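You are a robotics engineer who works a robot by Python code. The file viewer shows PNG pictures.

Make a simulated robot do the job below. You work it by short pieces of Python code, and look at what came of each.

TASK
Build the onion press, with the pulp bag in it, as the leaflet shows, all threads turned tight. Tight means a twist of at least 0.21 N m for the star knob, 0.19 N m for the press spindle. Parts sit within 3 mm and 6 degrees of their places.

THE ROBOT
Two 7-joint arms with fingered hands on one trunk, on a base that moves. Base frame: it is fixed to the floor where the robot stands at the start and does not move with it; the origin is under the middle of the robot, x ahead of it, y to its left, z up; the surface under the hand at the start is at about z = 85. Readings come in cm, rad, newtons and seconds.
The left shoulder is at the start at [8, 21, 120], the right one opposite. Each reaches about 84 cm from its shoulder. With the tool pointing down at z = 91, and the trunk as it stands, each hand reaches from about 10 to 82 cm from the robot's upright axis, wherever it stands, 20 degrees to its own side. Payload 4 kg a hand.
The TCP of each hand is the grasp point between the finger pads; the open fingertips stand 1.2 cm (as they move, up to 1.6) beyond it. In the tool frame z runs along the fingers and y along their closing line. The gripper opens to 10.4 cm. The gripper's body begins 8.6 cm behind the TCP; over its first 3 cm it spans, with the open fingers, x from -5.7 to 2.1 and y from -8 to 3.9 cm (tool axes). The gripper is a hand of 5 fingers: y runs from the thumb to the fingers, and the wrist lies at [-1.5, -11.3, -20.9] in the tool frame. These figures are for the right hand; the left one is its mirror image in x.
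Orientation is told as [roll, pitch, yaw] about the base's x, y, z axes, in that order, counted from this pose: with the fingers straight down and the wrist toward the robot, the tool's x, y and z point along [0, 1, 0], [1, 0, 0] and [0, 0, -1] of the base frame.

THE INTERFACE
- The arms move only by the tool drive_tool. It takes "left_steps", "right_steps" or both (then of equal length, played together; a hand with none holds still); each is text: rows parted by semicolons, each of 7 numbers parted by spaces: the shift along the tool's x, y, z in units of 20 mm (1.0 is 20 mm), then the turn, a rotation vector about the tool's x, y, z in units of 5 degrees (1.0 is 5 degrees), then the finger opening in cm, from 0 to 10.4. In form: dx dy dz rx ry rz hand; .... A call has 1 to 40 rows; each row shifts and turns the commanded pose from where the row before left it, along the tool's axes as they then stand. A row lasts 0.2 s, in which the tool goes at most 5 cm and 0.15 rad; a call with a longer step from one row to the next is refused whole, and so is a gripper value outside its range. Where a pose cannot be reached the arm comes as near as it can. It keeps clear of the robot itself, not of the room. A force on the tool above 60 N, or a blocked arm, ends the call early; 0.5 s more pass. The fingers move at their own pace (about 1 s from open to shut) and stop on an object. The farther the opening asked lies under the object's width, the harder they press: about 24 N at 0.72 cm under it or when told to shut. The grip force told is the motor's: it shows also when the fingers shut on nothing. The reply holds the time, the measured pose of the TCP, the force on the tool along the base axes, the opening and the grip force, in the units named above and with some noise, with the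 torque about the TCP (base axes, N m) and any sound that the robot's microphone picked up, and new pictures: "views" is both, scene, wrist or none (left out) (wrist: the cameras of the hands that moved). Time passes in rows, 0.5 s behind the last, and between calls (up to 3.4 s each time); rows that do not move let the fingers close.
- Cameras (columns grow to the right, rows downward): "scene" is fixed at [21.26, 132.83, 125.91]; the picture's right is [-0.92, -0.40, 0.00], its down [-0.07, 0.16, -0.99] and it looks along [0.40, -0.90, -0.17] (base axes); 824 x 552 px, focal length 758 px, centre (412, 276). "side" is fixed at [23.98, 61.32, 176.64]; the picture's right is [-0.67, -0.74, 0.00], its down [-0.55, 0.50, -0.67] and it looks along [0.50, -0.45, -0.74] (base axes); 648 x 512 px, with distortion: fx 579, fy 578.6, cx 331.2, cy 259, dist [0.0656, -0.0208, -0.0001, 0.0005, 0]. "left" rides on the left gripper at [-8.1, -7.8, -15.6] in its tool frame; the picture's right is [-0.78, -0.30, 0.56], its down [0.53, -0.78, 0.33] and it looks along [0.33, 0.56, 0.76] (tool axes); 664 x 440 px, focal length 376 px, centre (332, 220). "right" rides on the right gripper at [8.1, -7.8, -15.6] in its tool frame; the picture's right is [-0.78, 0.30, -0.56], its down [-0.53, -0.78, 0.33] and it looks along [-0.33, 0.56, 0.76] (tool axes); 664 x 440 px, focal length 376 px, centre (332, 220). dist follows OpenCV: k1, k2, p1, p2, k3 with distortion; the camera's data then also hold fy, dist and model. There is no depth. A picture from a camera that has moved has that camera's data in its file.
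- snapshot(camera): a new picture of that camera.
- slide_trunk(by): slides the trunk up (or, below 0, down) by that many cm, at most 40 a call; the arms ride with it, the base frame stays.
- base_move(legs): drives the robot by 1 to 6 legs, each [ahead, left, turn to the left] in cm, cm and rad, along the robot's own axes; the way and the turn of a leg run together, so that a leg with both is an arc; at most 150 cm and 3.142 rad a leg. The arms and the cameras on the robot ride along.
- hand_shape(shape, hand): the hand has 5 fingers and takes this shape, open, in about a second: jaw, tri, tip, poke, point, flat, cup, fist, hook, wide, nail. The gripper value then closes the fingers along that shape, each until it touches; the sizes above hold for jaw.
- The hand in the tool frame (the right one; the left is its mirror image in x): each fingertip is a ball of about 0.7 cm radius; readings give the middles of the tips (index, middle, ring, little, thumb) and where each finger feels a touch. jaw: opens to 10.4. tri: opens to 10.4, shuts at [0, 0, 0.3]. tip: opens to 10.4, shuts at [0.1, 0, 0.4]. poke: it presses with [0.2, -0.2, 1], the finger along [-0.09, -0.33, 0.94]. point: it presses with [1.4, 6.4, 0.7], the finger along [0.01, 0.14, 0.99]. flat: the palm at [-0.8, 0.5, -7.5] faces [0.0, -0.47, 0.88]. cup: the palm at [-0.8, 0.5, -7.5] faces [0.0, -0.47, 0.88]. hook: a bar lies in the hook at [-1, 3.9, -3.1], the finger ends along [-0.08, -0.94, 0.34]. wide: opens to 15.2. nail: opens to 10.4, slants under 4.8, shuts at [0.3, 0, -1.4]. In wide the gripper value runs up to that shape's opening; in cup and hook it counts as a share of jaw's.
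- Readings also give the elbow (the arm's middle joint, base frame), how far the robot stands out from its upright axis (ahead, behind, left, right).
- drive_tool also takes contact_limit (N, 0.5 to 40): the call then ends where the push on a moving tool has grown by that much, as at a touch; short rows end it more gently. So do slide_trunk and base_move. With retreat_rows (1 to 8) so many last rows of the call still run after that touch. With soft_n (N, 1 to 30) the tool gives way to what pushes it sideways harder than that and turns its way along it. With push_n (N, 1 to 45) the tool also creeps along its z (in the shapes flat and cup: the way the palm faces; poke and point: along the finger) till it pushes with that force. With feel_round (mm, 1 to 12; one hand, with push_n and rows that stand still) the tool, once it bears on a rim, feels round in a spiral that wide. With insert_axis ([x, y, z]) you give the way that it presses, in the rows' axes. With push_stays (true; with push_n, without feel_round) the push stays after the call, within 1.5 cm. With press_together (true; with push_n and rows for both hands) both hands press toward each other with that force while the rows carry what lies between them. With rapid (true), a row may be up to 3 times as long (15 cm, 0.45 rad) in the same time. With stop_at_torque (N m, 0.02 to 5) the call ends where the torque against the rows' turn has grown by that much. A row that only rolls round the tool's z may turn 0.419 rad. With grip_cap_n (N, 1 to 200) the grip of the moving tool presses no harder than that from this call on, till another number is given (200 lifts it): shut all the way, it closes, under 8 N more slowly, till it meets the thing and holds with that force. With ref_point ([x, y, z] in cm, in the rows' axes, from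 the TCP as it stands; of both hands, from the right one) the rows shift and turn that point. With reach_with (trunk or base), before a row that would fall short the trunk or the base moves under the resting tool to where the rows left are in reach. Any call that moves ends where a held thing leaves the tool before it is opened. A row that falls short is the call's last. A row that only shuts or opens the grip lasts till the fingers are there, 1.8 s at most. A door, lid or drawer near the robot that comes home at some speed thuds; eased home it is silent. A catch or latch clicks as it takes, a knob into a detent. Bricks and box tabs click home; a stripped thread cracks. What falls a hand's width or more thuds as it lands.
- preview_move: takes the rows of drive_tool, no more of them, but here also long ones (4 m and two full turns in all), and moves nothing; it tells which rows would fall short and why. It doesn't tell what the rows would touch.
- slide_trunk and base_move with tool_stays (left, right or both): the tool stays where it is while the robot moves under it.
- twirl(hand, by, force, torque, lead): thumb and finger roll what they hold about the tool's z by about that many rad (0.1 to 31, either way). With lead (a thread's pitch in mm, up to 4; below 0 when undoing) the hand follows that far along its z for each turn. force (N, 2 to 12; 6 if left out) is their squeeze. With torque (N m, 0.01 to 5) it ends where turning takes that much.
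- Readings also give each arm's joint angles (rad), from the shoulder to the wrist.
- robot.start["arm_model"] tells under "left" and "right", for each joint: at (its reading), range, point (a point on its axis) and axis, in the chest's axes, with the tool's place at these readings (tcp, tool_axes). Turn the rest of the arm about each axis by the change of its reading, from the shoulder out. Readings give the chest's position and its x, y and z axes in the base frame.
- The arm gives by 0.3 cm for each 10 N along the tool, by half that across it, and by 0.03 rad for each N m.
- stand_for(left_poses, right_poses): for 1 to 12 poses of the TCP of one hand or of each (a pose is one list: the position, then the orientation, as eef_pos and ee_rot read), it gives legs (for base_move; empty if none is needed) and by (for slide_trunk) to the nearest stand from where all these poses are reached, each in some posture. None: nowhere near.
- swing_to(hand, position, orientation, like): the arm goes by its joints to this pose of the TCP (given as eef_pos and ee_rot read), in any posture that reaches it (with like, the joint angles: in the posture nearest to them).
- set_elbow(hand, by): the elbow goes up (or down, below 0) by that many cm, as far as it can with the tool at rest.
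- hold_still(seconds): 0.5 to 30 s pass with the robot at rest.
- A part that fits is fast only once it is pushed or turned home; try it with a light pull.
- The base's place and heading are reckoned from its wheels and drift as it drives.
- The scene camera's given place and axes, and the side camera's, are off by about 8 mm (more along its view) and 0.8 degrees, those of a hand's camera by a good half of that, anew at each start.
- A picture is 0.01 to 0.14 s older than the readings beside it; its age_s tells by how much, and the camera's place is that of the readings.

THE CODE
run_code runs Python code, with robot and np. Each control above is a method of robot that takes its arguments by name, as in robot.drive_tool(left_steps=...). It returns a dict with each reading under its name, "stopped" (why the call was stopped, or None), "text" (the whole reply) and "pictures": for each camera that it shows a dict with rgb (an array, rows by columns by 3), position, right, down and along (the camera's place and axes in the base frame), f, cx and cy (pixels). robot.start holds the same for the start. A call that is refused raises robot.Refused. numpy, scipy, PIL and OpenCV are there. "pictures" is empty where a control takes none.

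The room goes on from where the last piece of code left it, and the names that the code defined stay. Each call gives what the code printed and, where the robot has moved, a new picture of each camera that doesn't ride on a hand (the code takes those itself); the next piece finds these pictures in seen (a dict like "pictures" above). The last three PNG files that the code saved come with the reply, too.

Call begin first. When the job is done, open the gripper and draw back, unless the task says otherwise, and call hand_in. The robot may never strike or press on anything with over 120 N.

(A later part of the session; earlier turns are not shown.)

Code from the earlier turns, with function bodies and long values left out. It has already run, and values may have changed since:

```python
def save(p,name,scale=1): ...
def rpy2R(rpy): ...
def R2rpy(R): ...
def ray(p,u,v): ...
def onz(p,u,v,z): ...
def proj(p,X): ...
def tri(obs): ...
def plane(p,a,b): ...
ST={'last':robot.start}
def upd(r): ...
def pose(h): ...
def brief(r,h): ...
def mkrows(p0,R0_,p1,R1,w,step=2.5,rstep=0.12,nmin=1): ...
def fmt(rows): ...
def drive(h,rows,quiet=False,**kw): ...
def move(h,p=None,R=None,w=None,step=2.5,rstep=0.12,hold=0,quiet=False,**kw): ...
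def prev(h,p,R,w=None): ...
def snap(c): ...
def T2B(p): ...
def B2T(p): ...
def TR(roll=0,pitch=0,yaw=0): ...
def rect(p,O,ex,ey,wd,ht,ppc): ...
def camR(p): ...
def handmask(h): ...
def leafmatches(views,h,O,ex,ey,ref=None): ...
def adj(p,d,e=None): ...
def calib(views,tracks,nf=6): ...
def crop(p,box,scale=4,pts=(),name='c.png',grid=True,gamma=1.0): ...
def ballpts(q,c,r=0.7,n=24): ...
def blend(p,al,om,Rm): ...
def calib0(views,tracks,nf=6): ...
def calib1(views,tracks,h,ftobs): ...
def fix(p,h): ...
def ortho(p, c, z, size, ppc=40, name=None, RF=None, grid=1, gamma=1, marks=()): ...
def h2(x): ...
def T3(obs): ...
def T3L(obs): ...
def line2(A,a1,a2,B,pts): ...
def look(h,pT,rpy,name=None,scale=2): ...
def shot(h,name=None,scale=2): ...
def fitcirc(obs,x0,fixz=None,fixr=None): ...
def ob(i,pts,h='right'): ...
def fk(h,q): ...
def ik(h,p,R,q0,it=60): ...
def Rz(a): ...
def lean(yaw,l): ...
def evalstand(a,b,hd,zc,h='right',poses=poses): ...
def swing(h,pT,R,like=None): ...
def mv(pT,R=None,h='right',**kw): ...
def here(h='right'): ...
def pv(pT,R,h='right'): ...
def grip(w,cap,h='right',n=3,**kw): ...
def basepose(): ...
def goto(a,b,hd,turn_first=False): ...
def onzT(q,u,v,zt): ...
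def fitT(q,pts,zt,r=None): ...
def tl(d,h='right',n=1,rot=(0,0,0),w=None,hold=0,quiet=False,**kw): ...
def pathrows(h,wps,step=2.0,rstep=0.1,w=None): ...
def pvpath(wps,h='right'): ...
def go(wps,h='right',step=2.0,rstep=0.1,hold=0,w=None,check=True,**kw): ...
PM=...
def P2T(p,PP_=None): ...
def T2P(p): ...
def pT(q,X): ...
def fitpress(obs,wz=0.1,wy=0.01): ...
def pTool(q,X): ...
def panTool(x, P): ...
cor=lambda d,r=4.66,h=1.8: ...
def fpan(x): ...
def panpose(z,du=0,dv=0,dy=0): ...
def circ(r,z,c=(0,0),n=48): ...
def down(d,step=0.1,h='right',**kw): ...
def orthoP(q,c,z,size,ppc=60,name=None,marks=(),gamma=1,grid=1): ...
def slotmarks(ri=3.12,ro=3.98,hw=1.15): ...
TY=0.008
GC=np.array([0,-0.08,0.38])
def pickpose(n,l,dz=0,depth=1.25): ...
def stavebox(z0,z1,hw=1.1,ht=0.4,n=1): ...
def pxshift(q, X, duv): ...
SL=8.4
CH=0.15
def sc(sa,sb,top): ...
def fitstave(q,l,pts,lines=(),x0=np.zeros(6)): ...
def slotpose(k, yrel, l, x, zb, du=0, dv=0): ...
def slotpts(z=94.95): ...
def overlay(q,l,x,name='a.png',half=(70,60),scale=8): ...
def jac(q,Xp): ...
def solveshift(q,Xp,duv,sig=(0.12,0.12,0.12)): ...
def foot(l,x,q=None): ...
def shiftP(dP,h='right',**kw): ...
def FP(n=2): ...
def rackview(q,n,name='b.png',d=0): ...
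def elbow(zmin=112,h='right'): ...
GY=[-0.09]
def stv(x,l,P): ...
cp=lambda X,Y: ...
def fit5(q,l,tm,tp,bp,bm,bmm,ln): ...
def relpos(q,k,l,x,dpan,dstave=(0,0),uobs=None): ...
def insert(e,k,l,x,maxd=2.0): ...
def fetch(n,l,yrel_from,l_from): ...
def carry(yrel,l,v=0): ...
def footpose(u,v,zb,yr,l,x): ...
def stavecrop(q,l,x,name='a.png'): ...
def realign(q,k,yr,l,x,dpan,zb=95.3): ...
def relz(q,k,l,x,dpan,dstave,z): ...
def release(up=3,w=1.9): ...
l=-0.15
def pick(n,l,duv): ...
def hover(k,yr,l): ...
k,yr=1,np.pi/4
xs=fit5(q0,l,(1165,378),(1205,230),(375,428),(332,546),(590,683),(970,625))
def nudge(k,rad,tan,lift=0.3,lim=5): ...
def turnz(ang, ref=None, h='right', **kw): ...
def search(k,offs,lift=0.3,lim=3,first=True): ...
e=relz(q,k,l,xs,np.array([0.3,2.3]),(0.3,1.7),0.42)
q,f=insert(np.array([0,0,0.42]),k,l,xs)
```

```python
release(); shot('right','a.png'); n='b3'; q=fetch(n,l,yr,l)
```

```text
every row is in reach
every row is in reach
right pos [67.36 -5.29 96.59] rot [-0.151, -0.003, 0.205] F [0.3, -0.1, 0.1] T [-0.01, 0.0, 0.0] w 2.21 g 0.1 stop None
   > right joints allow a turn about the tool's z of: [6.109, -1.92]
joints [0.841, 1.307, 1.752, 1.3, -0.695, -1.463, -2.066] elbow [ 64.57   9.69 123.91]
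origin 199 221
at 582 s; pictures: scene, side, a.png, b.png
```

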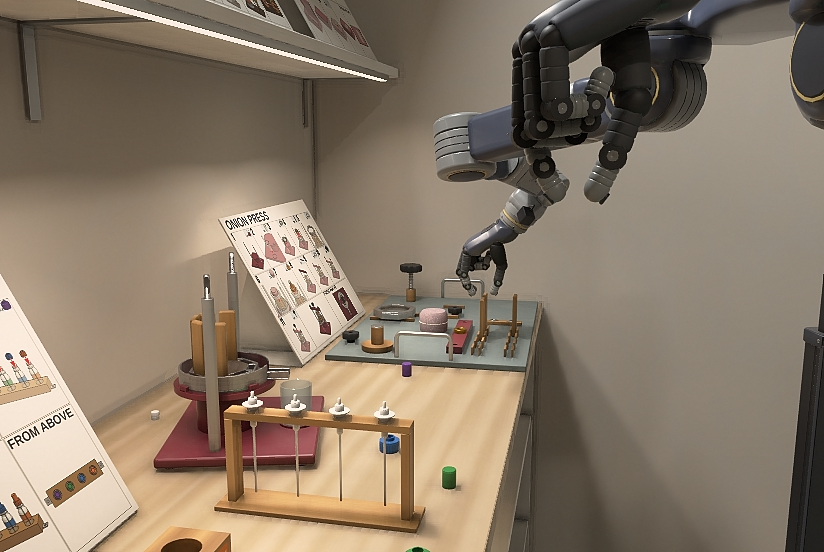

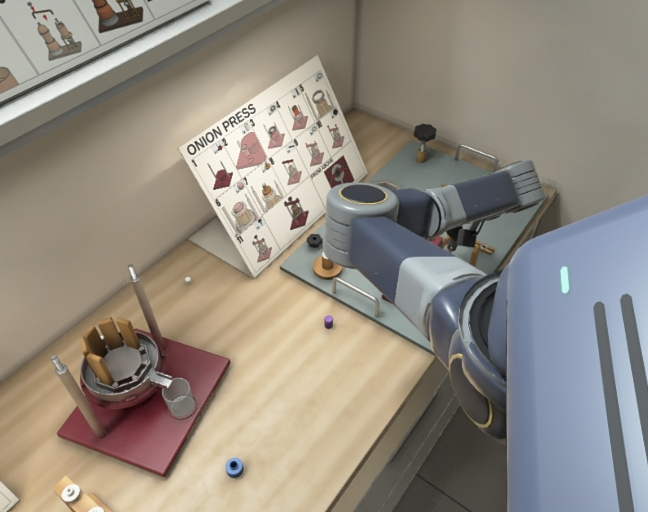

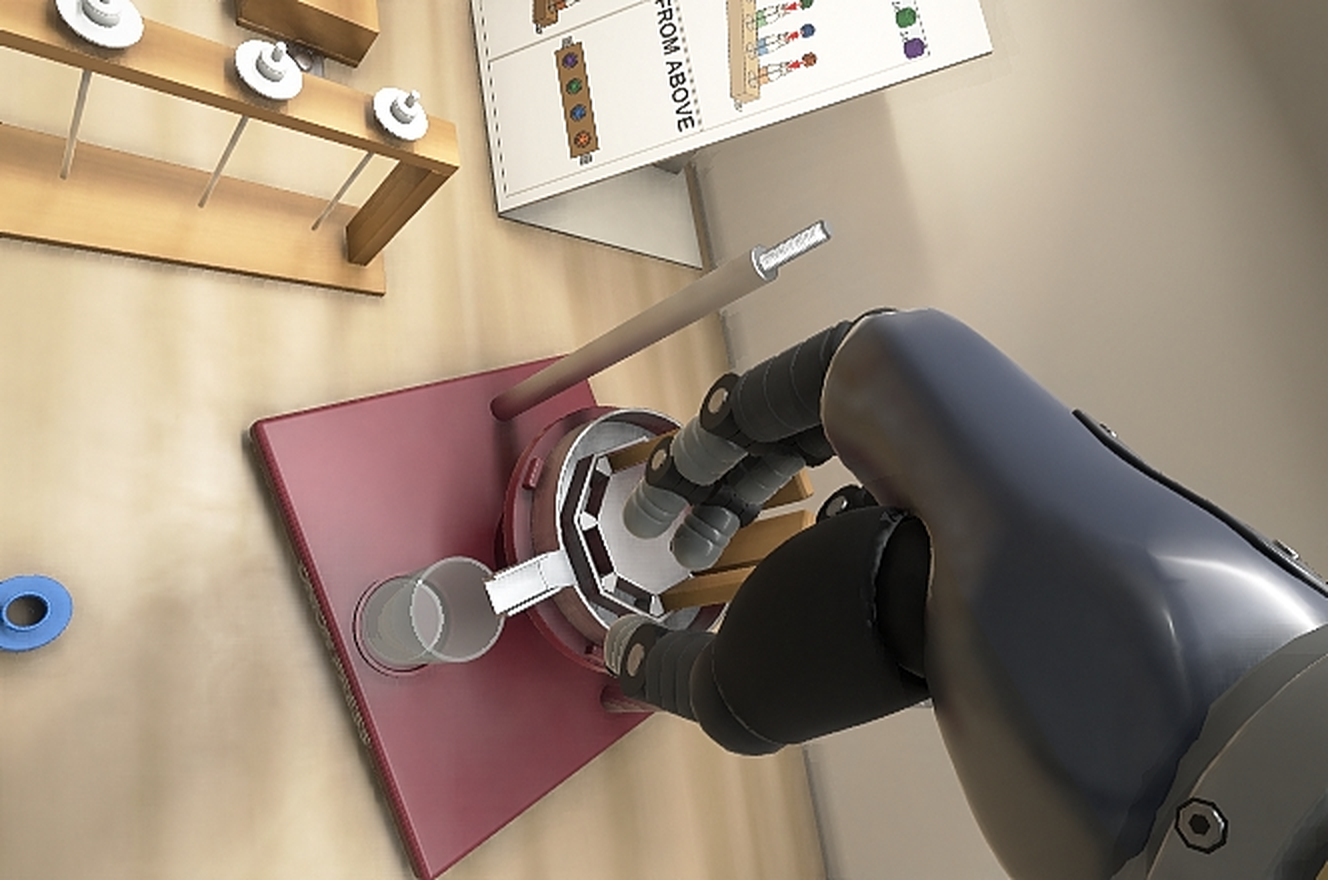

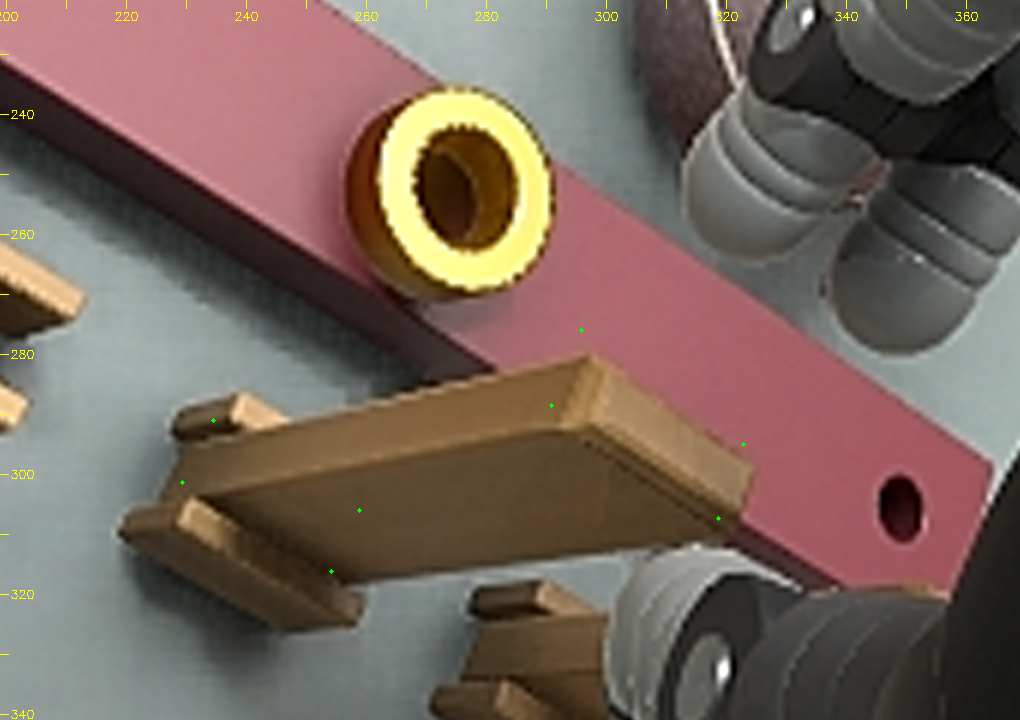

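```python
pick(n,l,(1.4,4.0)); elbow(110); k,yr=3,-np.pi/4; q0,q=hover(k,yr,l); print(ST['last']['right_touch'],GY)
```

```text
right pos [ 67.62  -5.59 105.66] rot [-0.15, -0.004, 0.215] F [-0.5, -0.5, -0.3] T [0.0, 0.0, 0.05] w 0.32 g 14.0 stop None
   > right_touch: [[0.91, 0.41, 0.37], [-0.87, 0.43, 0.41], -, -, [-0.03, -0.37, 0.32]]
   > right joints allow a turn about the tool's z of: [1.396, -1.745]
joints [0.824, 1.475, 1.627, 1.381, -0.833, -1.613, -1.984] elbow [ 65.39   9.52 128.81]
every row is in reach
joints [-0.935, 1.447, 1.564, 1.667, -1.649, -0.956, 0.082] elbow [ 46.81  52.09 127.18]
every row is in reach
right pos [ 81.94  53.33 103.43] rot [-0.145, 0.0, -0.307] F [0.6, 0.4, -0.3] T [-0.02, 0.03, 0.03] w 0.21 g 14.2 stop None
   > right_touch: [[1.04, 0.47, 0.42], [-0.91, 0.43, 0.37], -, -, [0.15, -0.36, 0.32]]
   > right joints allow a turn about the tool's z of: [1.047, -2.443]
origin 186 233
[[1.01, 0.41, 0.4], [-0.88, 0.44, 0.37], None, None, [0.12, -0.38, 0.27]] [-0.07249999999999998]
at 605 s; pictures: scene, side, c.png, a.png, b.png
```

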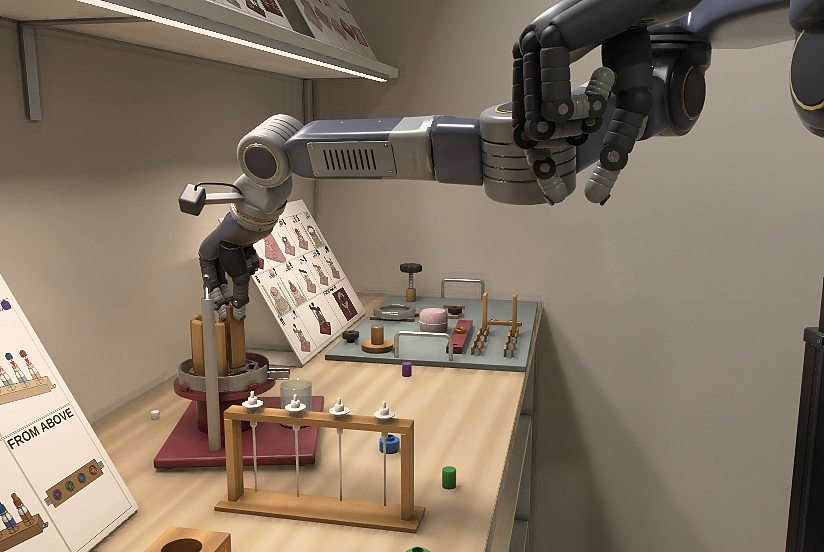

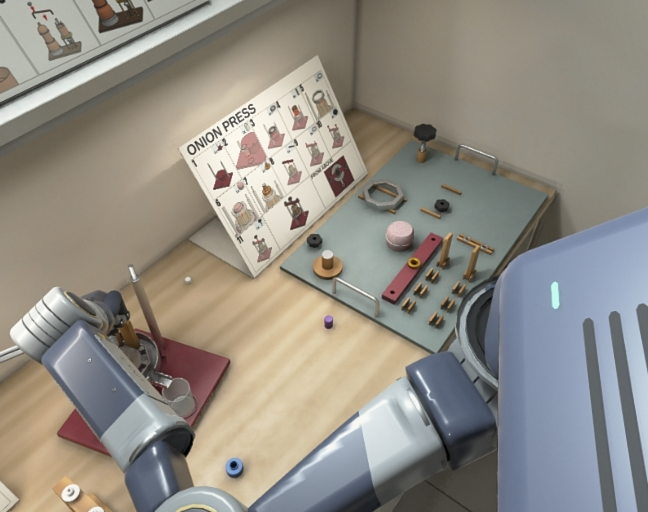

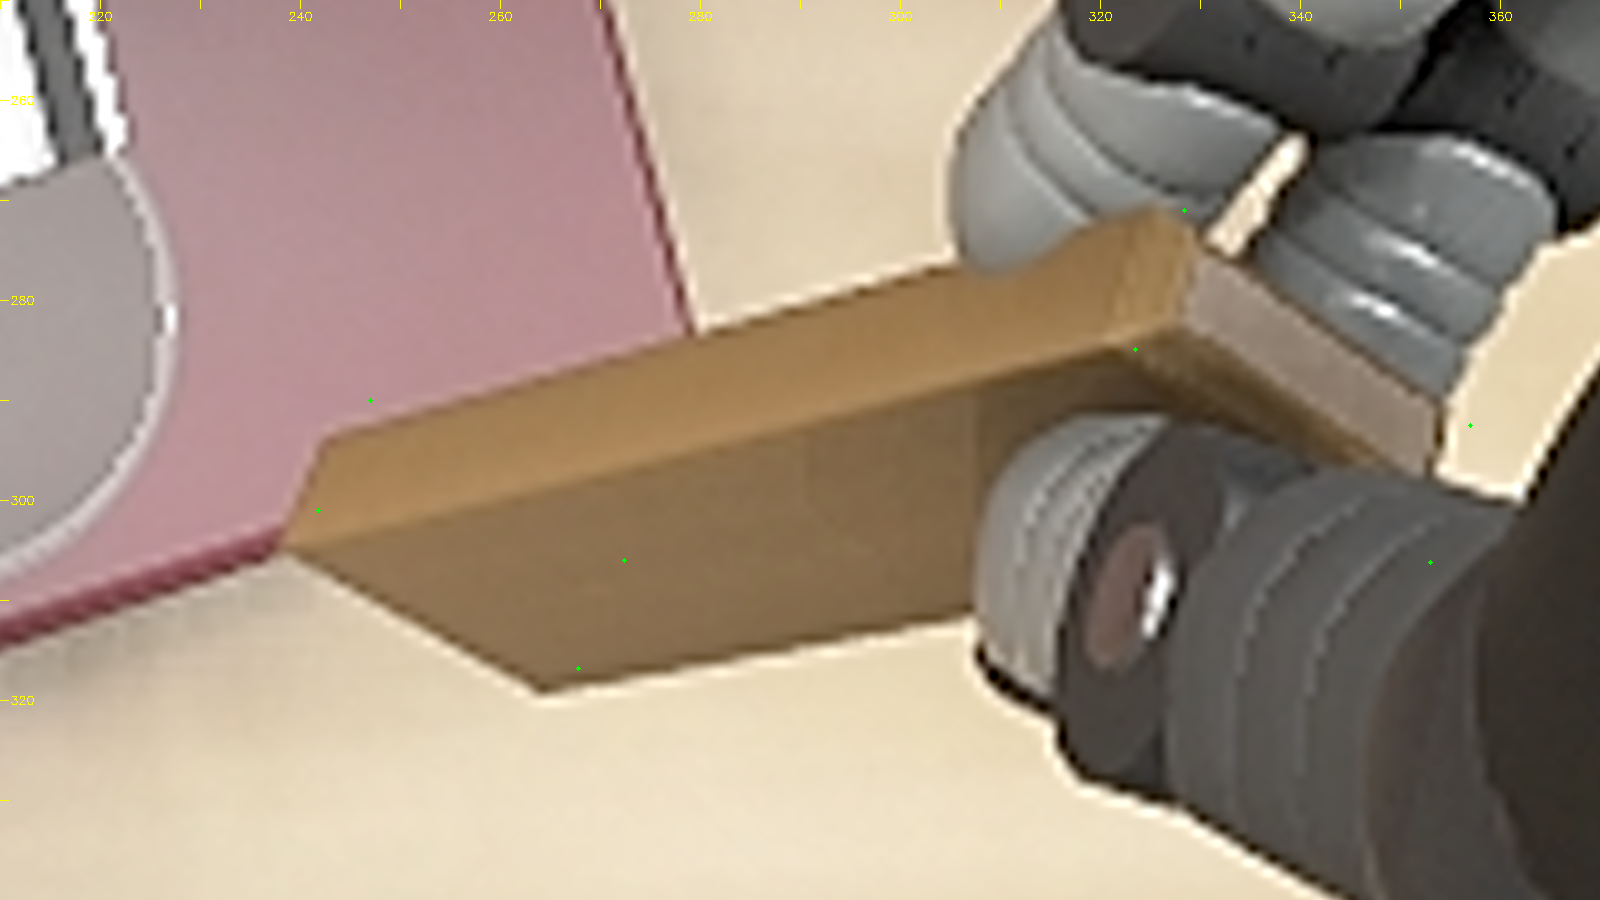

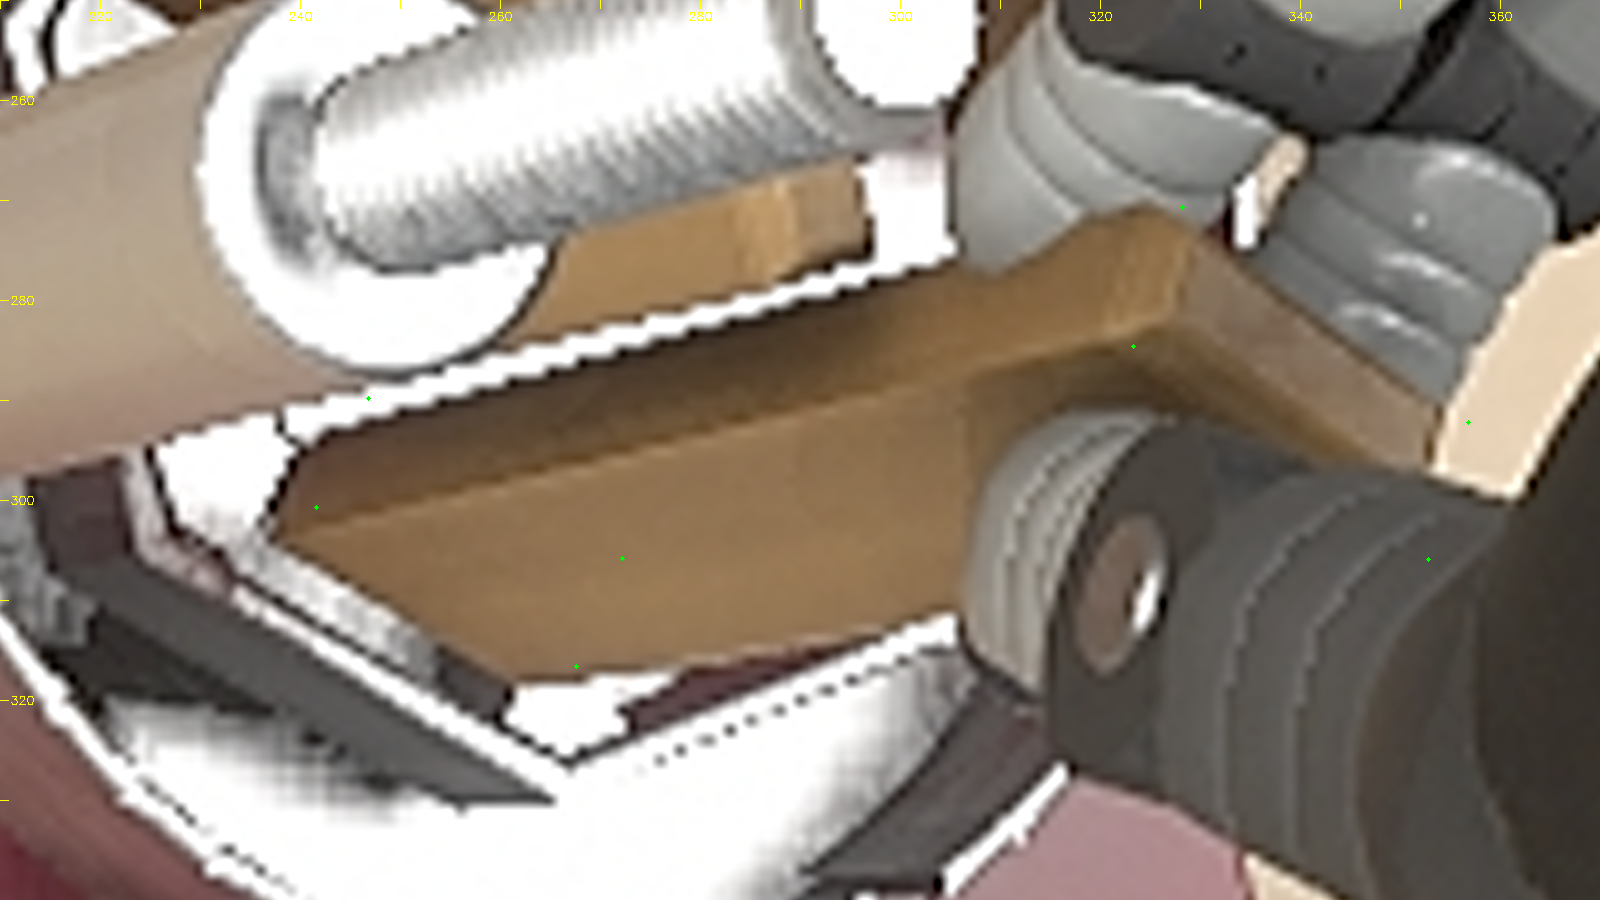

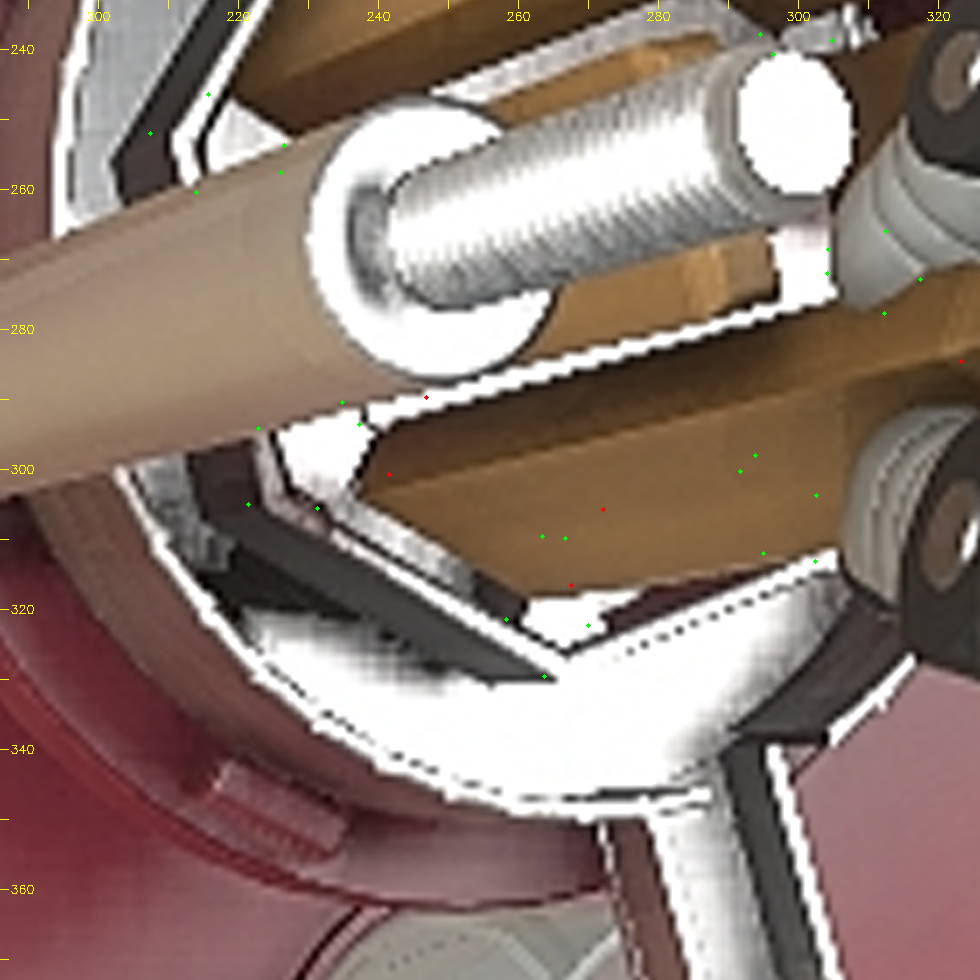

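```python
xs=fit5(q,l,(1103,340),(1142,205),(312,432),(266,536),(515,683),(950,613))
q=realign(q,k,yr,l,xs,np.array([2.0,0.5]),zb=95.35); stavecrop(q,l,xs,'b.png'); print(foot(l,xs),jac(q,Rz(k*np.pi/4)@[3.58,0,94.95]))
```

```text
[-0.02, -0.077, 0.225, 0.016, 0.038, 0.028] [-0.1  0.2  0.2 -0.2 -0.3 -0.7 -0.6  0.1  0.9  0.4 -0.4]
origin 190 246
[-2.64  2.46 95.48] [[ -4.23 -12.43   7.92]
 [-14.41   4.8   -1.69]]
at 607 s; pictures: scene, side, a.png, b.png
```

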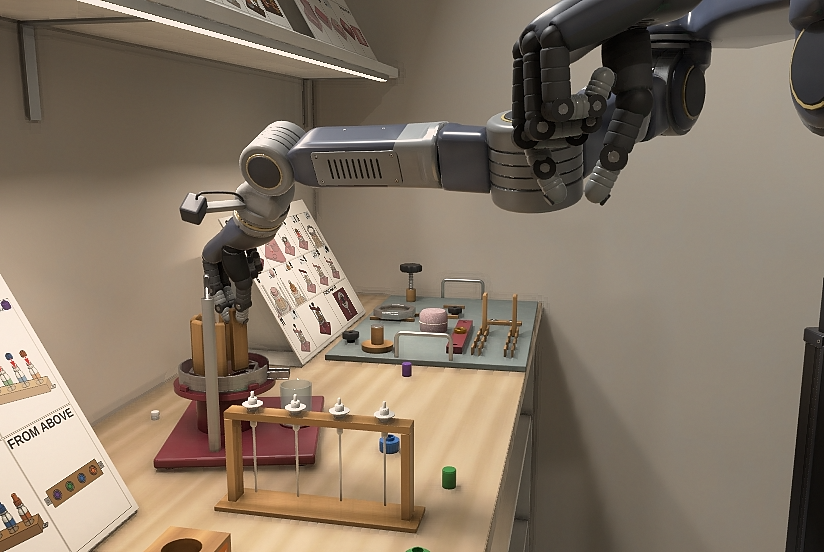

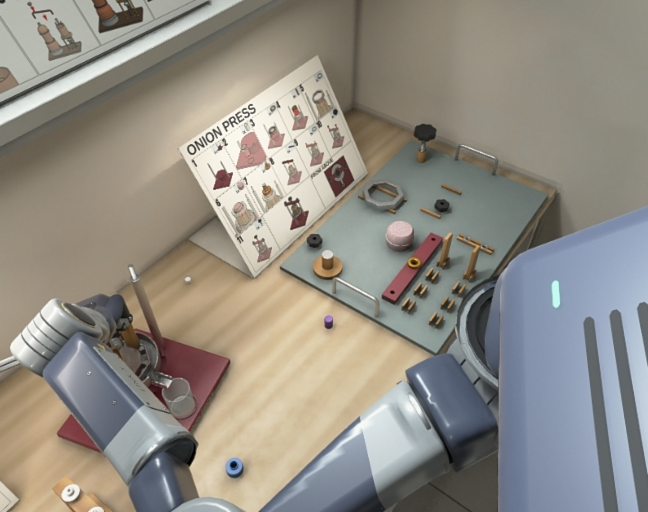

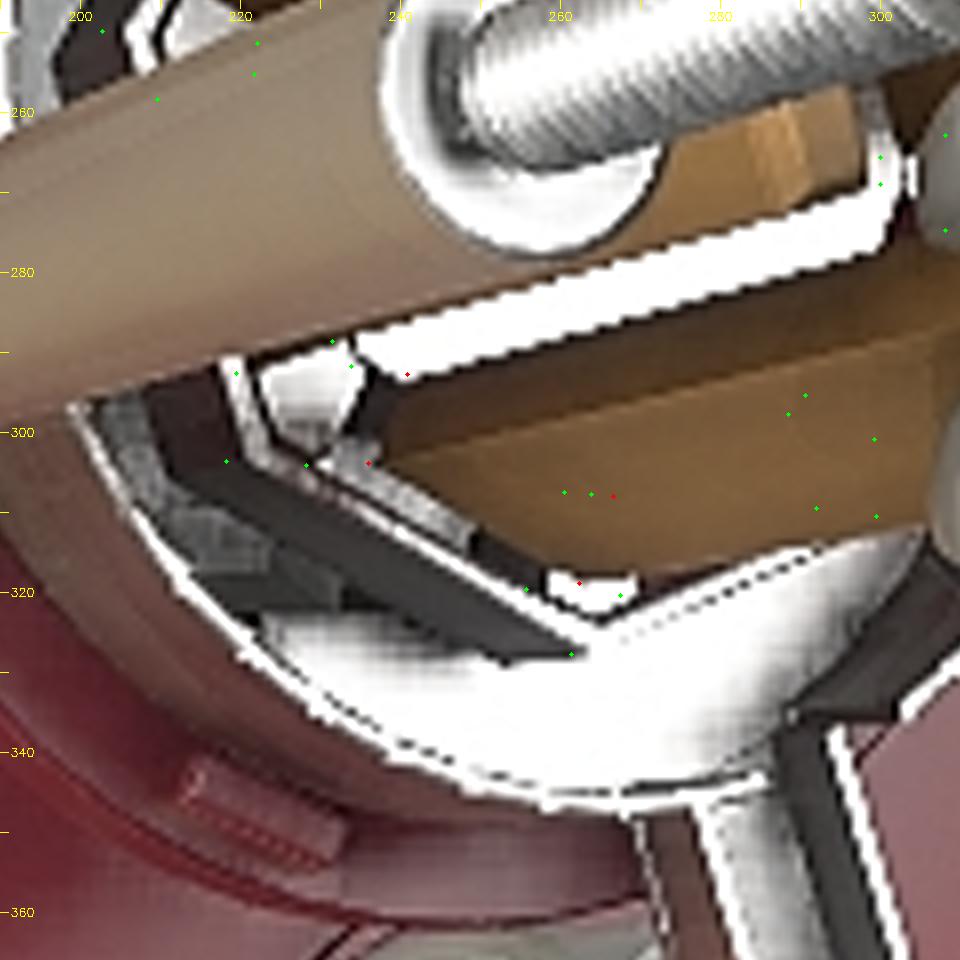

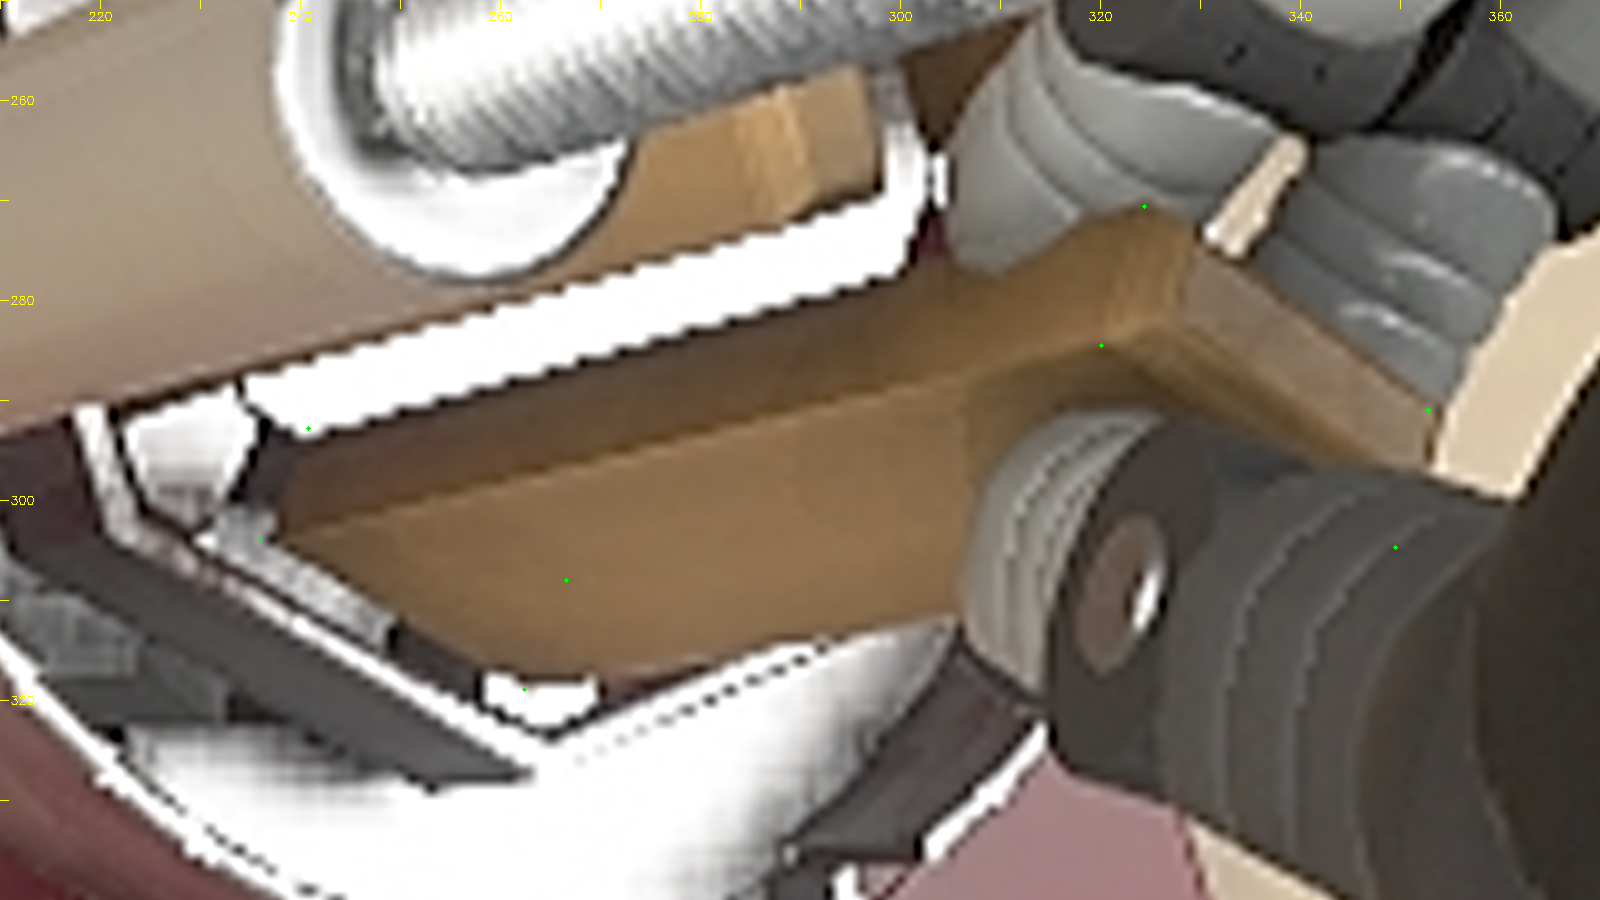

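```python
e=relpos(q,k,l,xs,np.array([1.3,0.0]),(-0.1,-0.2)); q,f=insert(e,k,l,xs)
```

```text
by readings [-0.11 -0.07  0.53] corrected [-0.07 -0.    0.48]
right pos [ 81.82  53.14 101.32] rot [-0.165, -0.036, -0.331] F [0.3, 0.1, 2.1] T [0.01, 0.01, -0.02] w 0.21 g 14.0 stop stopped in row 20 (right hand): the force on the tool changed by as much as was asked; the commanded pose now lies on the row's line, as far along as the tool got
   > right_touch: [[1.04, 0.4, 0.41], [-0.95, 0.34, 0.42], -, -, [0.14, -0.4, 0.3]]
   > right joints allow a turn about the tool's z of: [1.047, -2.443]
   > stopped in row 20 (right hand): the force on the tool changed by as much as was asked; the commanded pose now lies on the row's line, as far along as the tool got
foot [-2.53  2.37 93.68] [-0.26 -0.13  1.58]
origin 200 256
at 614 s; pictures: scene, side, a.png
```

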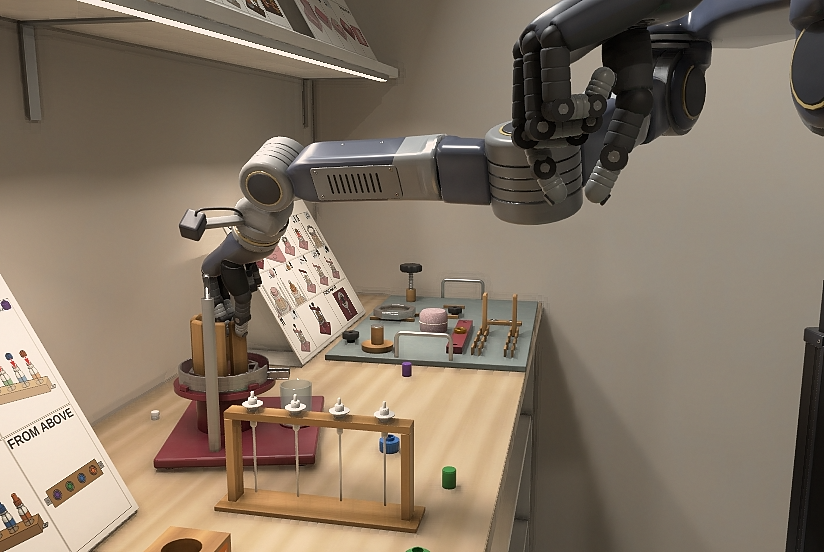

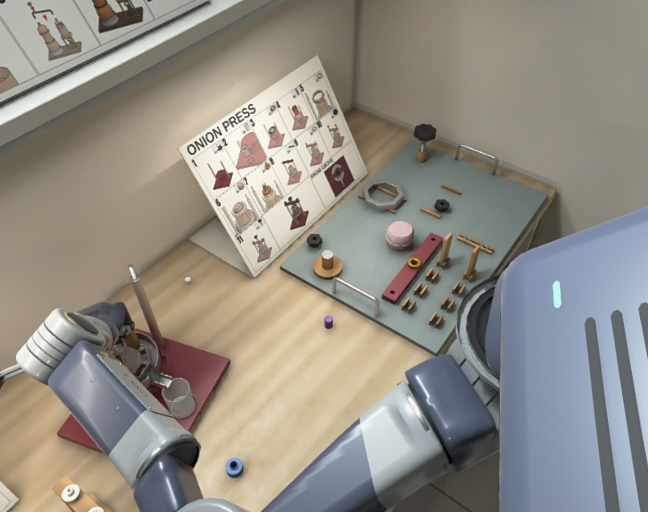

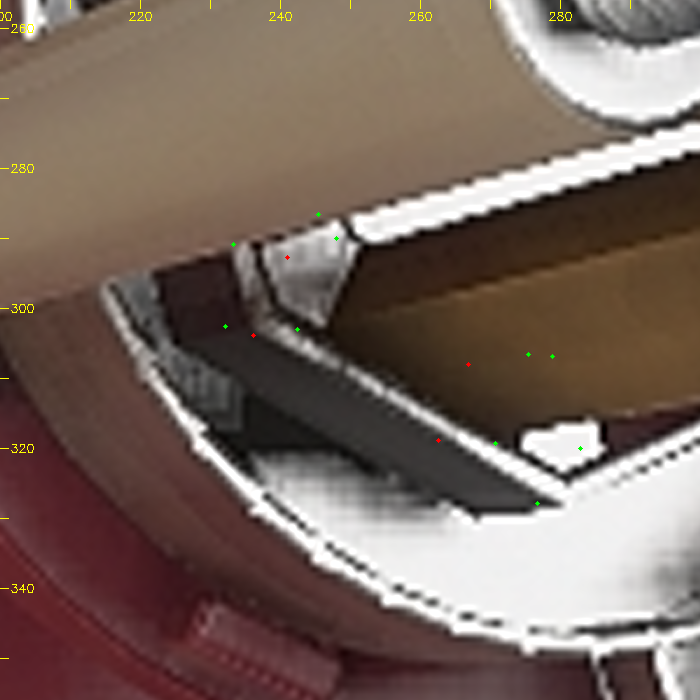

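```python
release(); shot('right','a.png'); n='f4'; q=fetch(n,l,yr,l)
```

```text
every row is in reach
every row is in reach
right pos [ 63.1  -11.2   96.62] rot [-0.153, -0.001, 0.22] F [0.3, 0.3, 1.1] T [-0.01, 0.02, -0.02] w 2.15 g 0.0 stop None
   > right joints allow a turn about the tool's z of: [1.745, -1.396]
joints [1.077, 1.314, 1.698, 1.14, -0.737, -1.52, -2.114] elbow [ 60.66   4.13 123.77]
origin 193 229
at 629 s; pictures: scene, side, a.png, b.png
```

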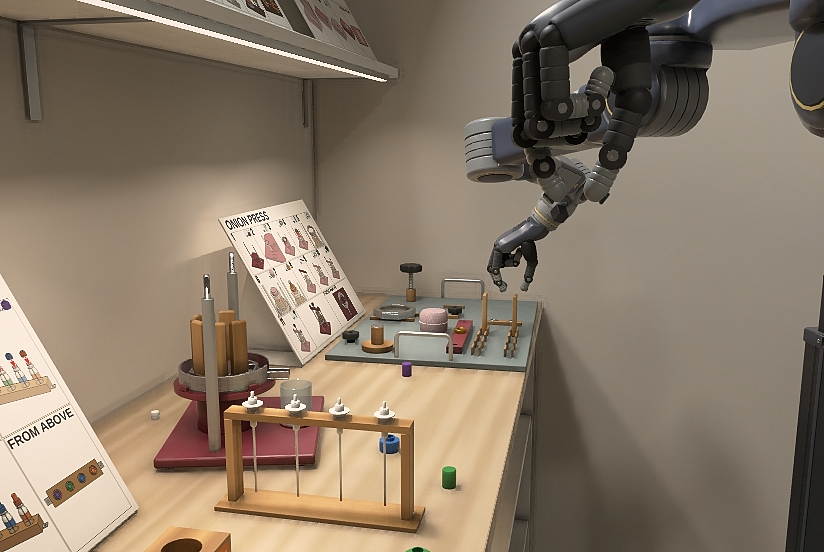

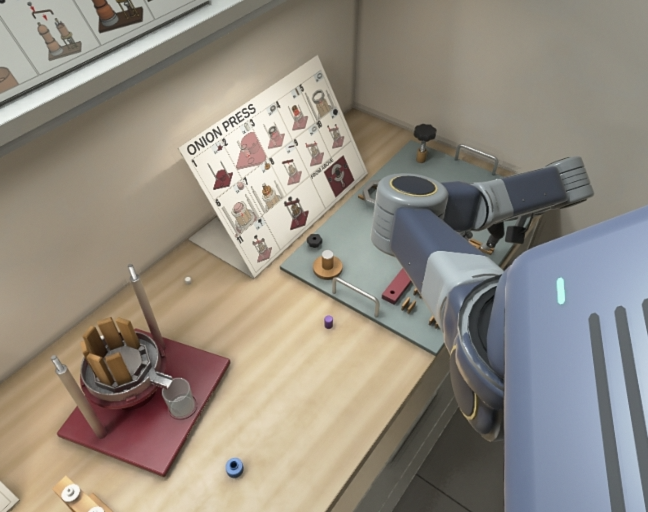

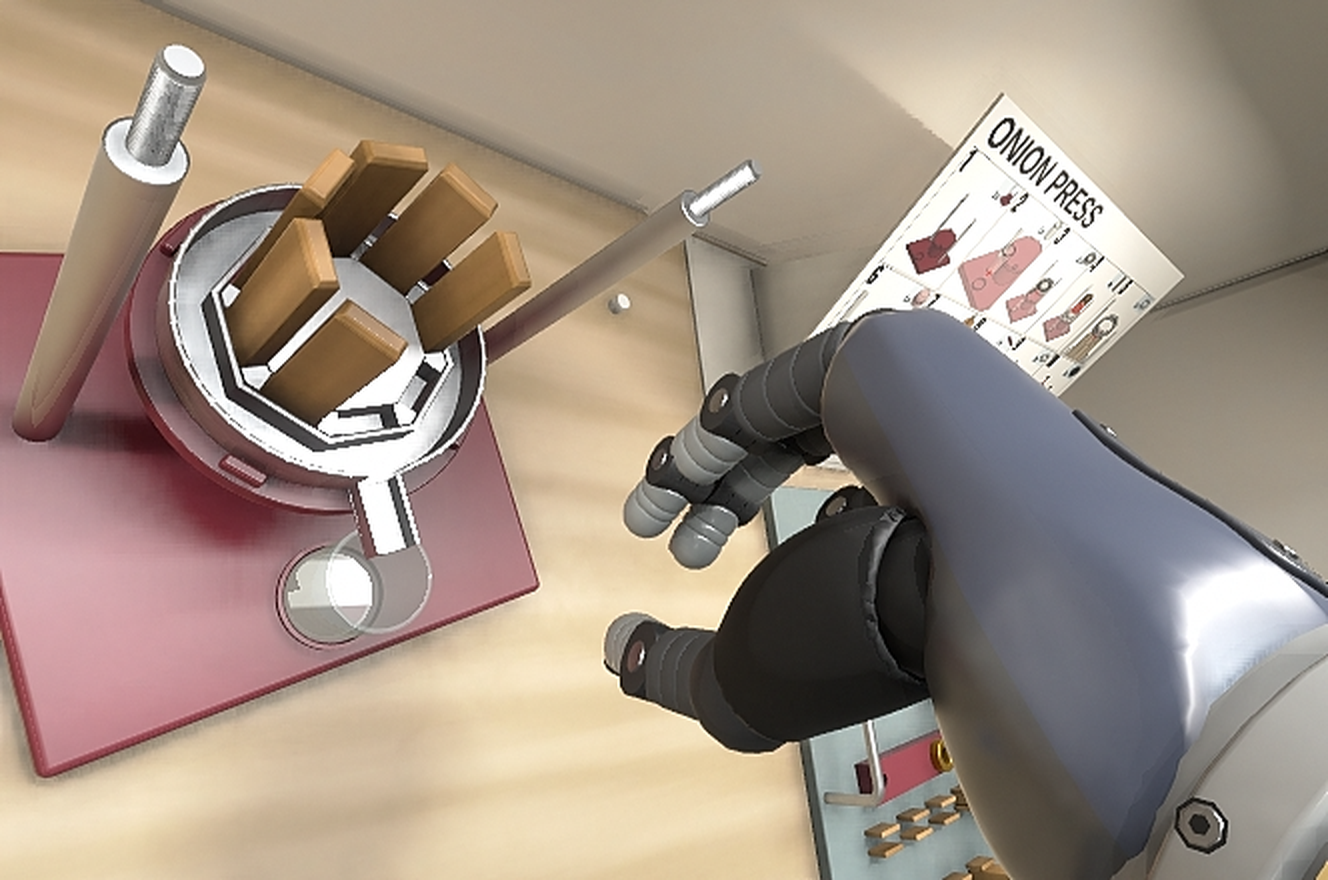

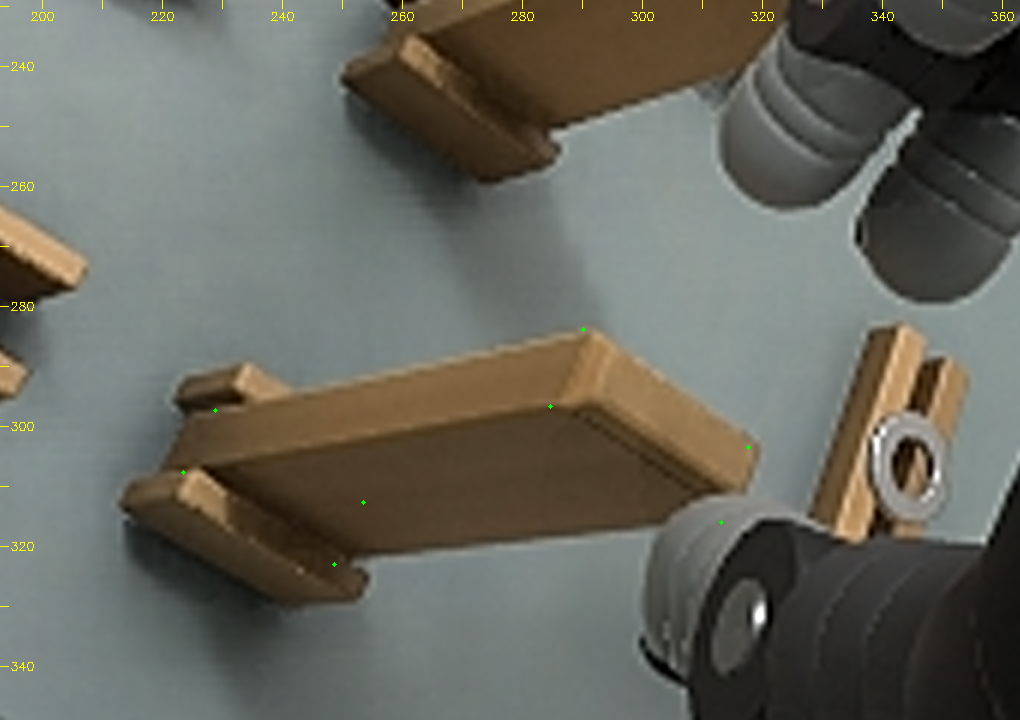

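```python
pick(n,l,(1.2,0.0)); elbow(110); k,yr=5,np.pi/4; q0,q=hover(k,yr,l); print(ST['last']['right_touch'],GY)
```

```text
right pos [ 62.74 -11.24 105.7 ] rot [-0.147, 0.001, 0.213] F [-0.5, -0.1, 0.3] T [0.03, -0.01, 0.01] w 0.31 g 13.9 stop None
   > right_touch: [[0.91, 0.19, 0.29], [-0.83, 0.38, 0.4], -, -, [-0.07, -0.48, 0.28]]
   > right joints allow a turn about the tool's z of: [1.571, -1.745]
joints [1.051, 1.485, 1.597, 1.237, -0.857, -1.676, -2.035] elbow [ 61.51   4.11 128.06]
every row is in reach
right pos [ 63.23  -6.9  106.52] rot [-0.151, 0.003, 0.245] F [0.1, -0.9, -0.4] T [0.0, 0.0, 0.01] w 0.0 g 14.2 stop stopped in row 4 (right hand): the held thing left the tool; the commanded pose is now the measured one
   > right joints allow a turn about the tool's z of: [1.571, -1.396]
   > heard: thud
   > stopped in row 4 (right hand): the held thing left the tool; the commanded pose is now the measured one
joints [0.913, 1.503, 1.593, 1.415, -0.874, -1.73, -2.084] elbow [ 64.15   7.61 128.28]
Traceback (most recent call last):
  File "code95", line 1, in <module>
    pick(n,l,(1.2,0.0)); elbow(110); k,yr=5,np.pi/4; q0,q=hover(k,yr,l); print(ST['last']['right_touch'],GY)
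                                                          ~~~~~^^^^^^^^
  File "code78", line 6, in hover
    t=[x for x in ST['last']['right_touch'] if isinstance(x,(list,tuple,np.ndarray))]
                  ~~~~~~~~~~^^^^^^^^^^^^^^^
KeyError: 'right_touch'
at 639 s; pictures: scene, side
```

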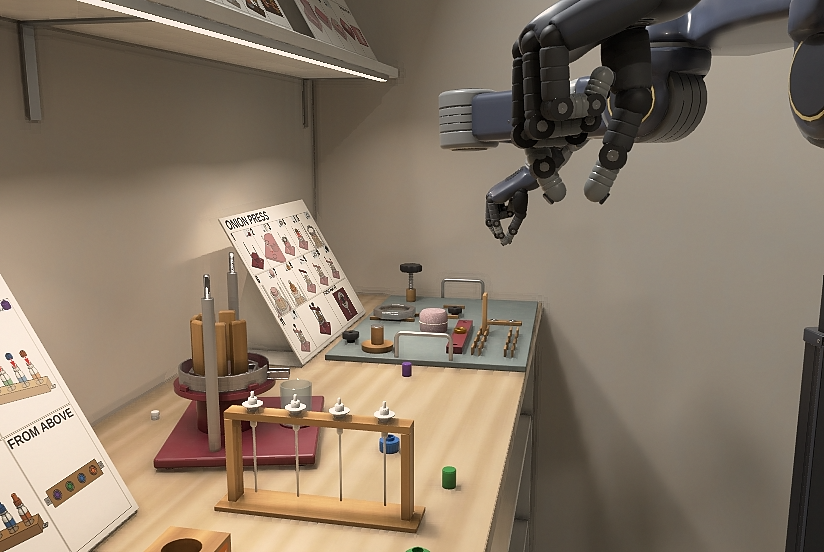

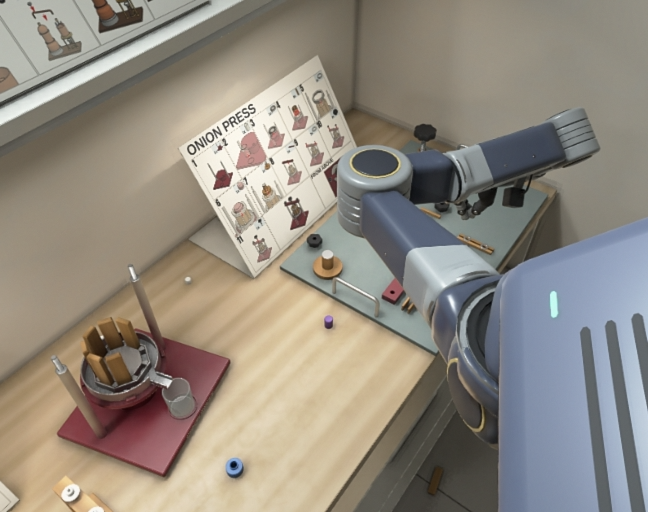

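```python
s=snap('side'); crop(s,(380,420,520,512),8,name='a.png',gamma=0.6)
print(s.keys())
for uv in [(440,466),(432,494),(436,480)]:
    X=onz(s,*uv,0.4);print(X,B2T(X))
print(basepose()); print(ST['last']['text'])
print(robot.start['text'])
q=shot('right','b.png')
```

```text
dict_keys(['position', 'right', 'down', 'along', 'f', 'cx', 'cy', 'fy', 'dist', 'model', 'age_s', 'rgb'])
[ 56.34 -13.48   0.4 ] [ 52.39 -24.72   0.4 ]
[52.46 -5.21  0.4 ] [ 50.28 -15.83   0.4 ]
[54.36 -9.28  0.4 ] [ 51.32 -20.2    0.4 ]
[25.05 41.27  0.3 ]
time_s: 639.0
left_eef_pos: [31.3, 85.43, 123.09]
left_ee_rot: [0.005, 0.001, 0.302]
left_contact_force: [0.2, -0.3, -0.2]
left_mean force: [0.25, -0.36, 0.1]
left_torque: [-0.01, -0.01, 0.03]
left_width: 0.99
left_grip_force: 0.1
left_shape: tip
left_fingertips: [[-0.08, 1.22, 0.43], [0.9, -0.28, -4.74], [2.53, -0.7, -5.43], [3.59, -0.9, -6.15], [0.0, -1.3, 0.32]]
left_joint angles: [1.562, 1.475, -0.749, 2.253, 1.719, -1.695, 0.482]
left_elbow: [-2.21, 92.94, 126.03]
right_eef_pos: [63.2, -6.89, 106.56]
right_ee_rot: [-0.153, 0.003, 0.245]
right_contact_force: [0.3, -0.9, -0.3]
right_mean force: [-0.3, -0.36, -0.19]
right_torque: [0.03, 0.02, 0.0]
right_width: 0.0
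right_grip_force: 14.5
right_shape: tri
right_fingertips: [[0.84, 0.42, 0.41], [-0.86, 0.32, 0.36], [-2.5, -0.77, -6.21], [-3.55, -0.84, -6.65], [-0.02, -0.22, 0.22]]
right_joint angles: [0.913, 1.503, 1.593, 1.415, -0.874, -1.73, -2.084]
right_elbow: [61.24, 20.57, 128.28]
trunk travel left (down, up): [-68.3, 15.7]
robot x, y, heading: [16.08, 45.52, 0.503]
stands out: [37.3, 27.0, 57.3, 73.7]
chest position: [16.12, 45.2, 130.37]
chest axes: [[0.8768, 0.4808, -0.0012], [-0.4808, 0.8768, 0.0006], [0.0014, 0.0, 1.0]]
heard: thud
time_s: 0.0
left_eef_pos: [49.95, 31.88, 118.19]
left_ee_rot: [-0.001, 0.001, 0.0]
left_contact_force: [-0.8, 0.5, 0.9]
left_torque: [0.0, -0.02, 0.0]
left_width: 10.35
left_grip_force: 0.0
left_shape: jaw
left_fingertips: [[-0.66, 5.83, 0.28], [1.09, 6.03, 0.43], [2.77, 5.93, -0.01], [4.33, 5.6, -1.88], [-0.01, -5.88, 0.23]]
left_joint angles: [0.833, 1.401, -0.534, 1.646, 0.979, -2.016, 0.326]
left_elbow: [27.02, 43.24, 112.94]
right_eef_pos: [56.67, -13.77, 119.54]
right_ee_rot: [-0.002, 0.002, 0.001]
right_contact_force: [0.2, -1.1, 0.0]
right_torque: [-0.01, -0.01, -0.02]
right_width: 10.38
right_grip_force: 0.1
right_shape: jaw
right_fingertips: [[0.62, 5.77, 0.31], [-1.03, 5.95, 0.39], [-2.78, 5.9, 0.0], [-4.33, 5.71, -1.96], [0.01, -5.95, 0.16]]
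right_joint angles: [-0.485, 1.435, 0.449, 1.431, -0.675, -2.016, -0.291]
right_elbow: [33.73, -6.23, 114.69]
trunk travel left (down, up): [-57.5, 26.5]
robot x, y, heading: [0.27, -0.13, 0.002]
stands out: [64.3, 27.0, 50.8, 29.6]
chest position: [0.31, 0.16, 119.95]
chest axes: [[1.0, 0.0, -0.003], [0.0, 1.0, -0.0011], [0.003, 0.0011, 1.0]]
at 640 s; pictures: scene, side, a.png, b.png
```

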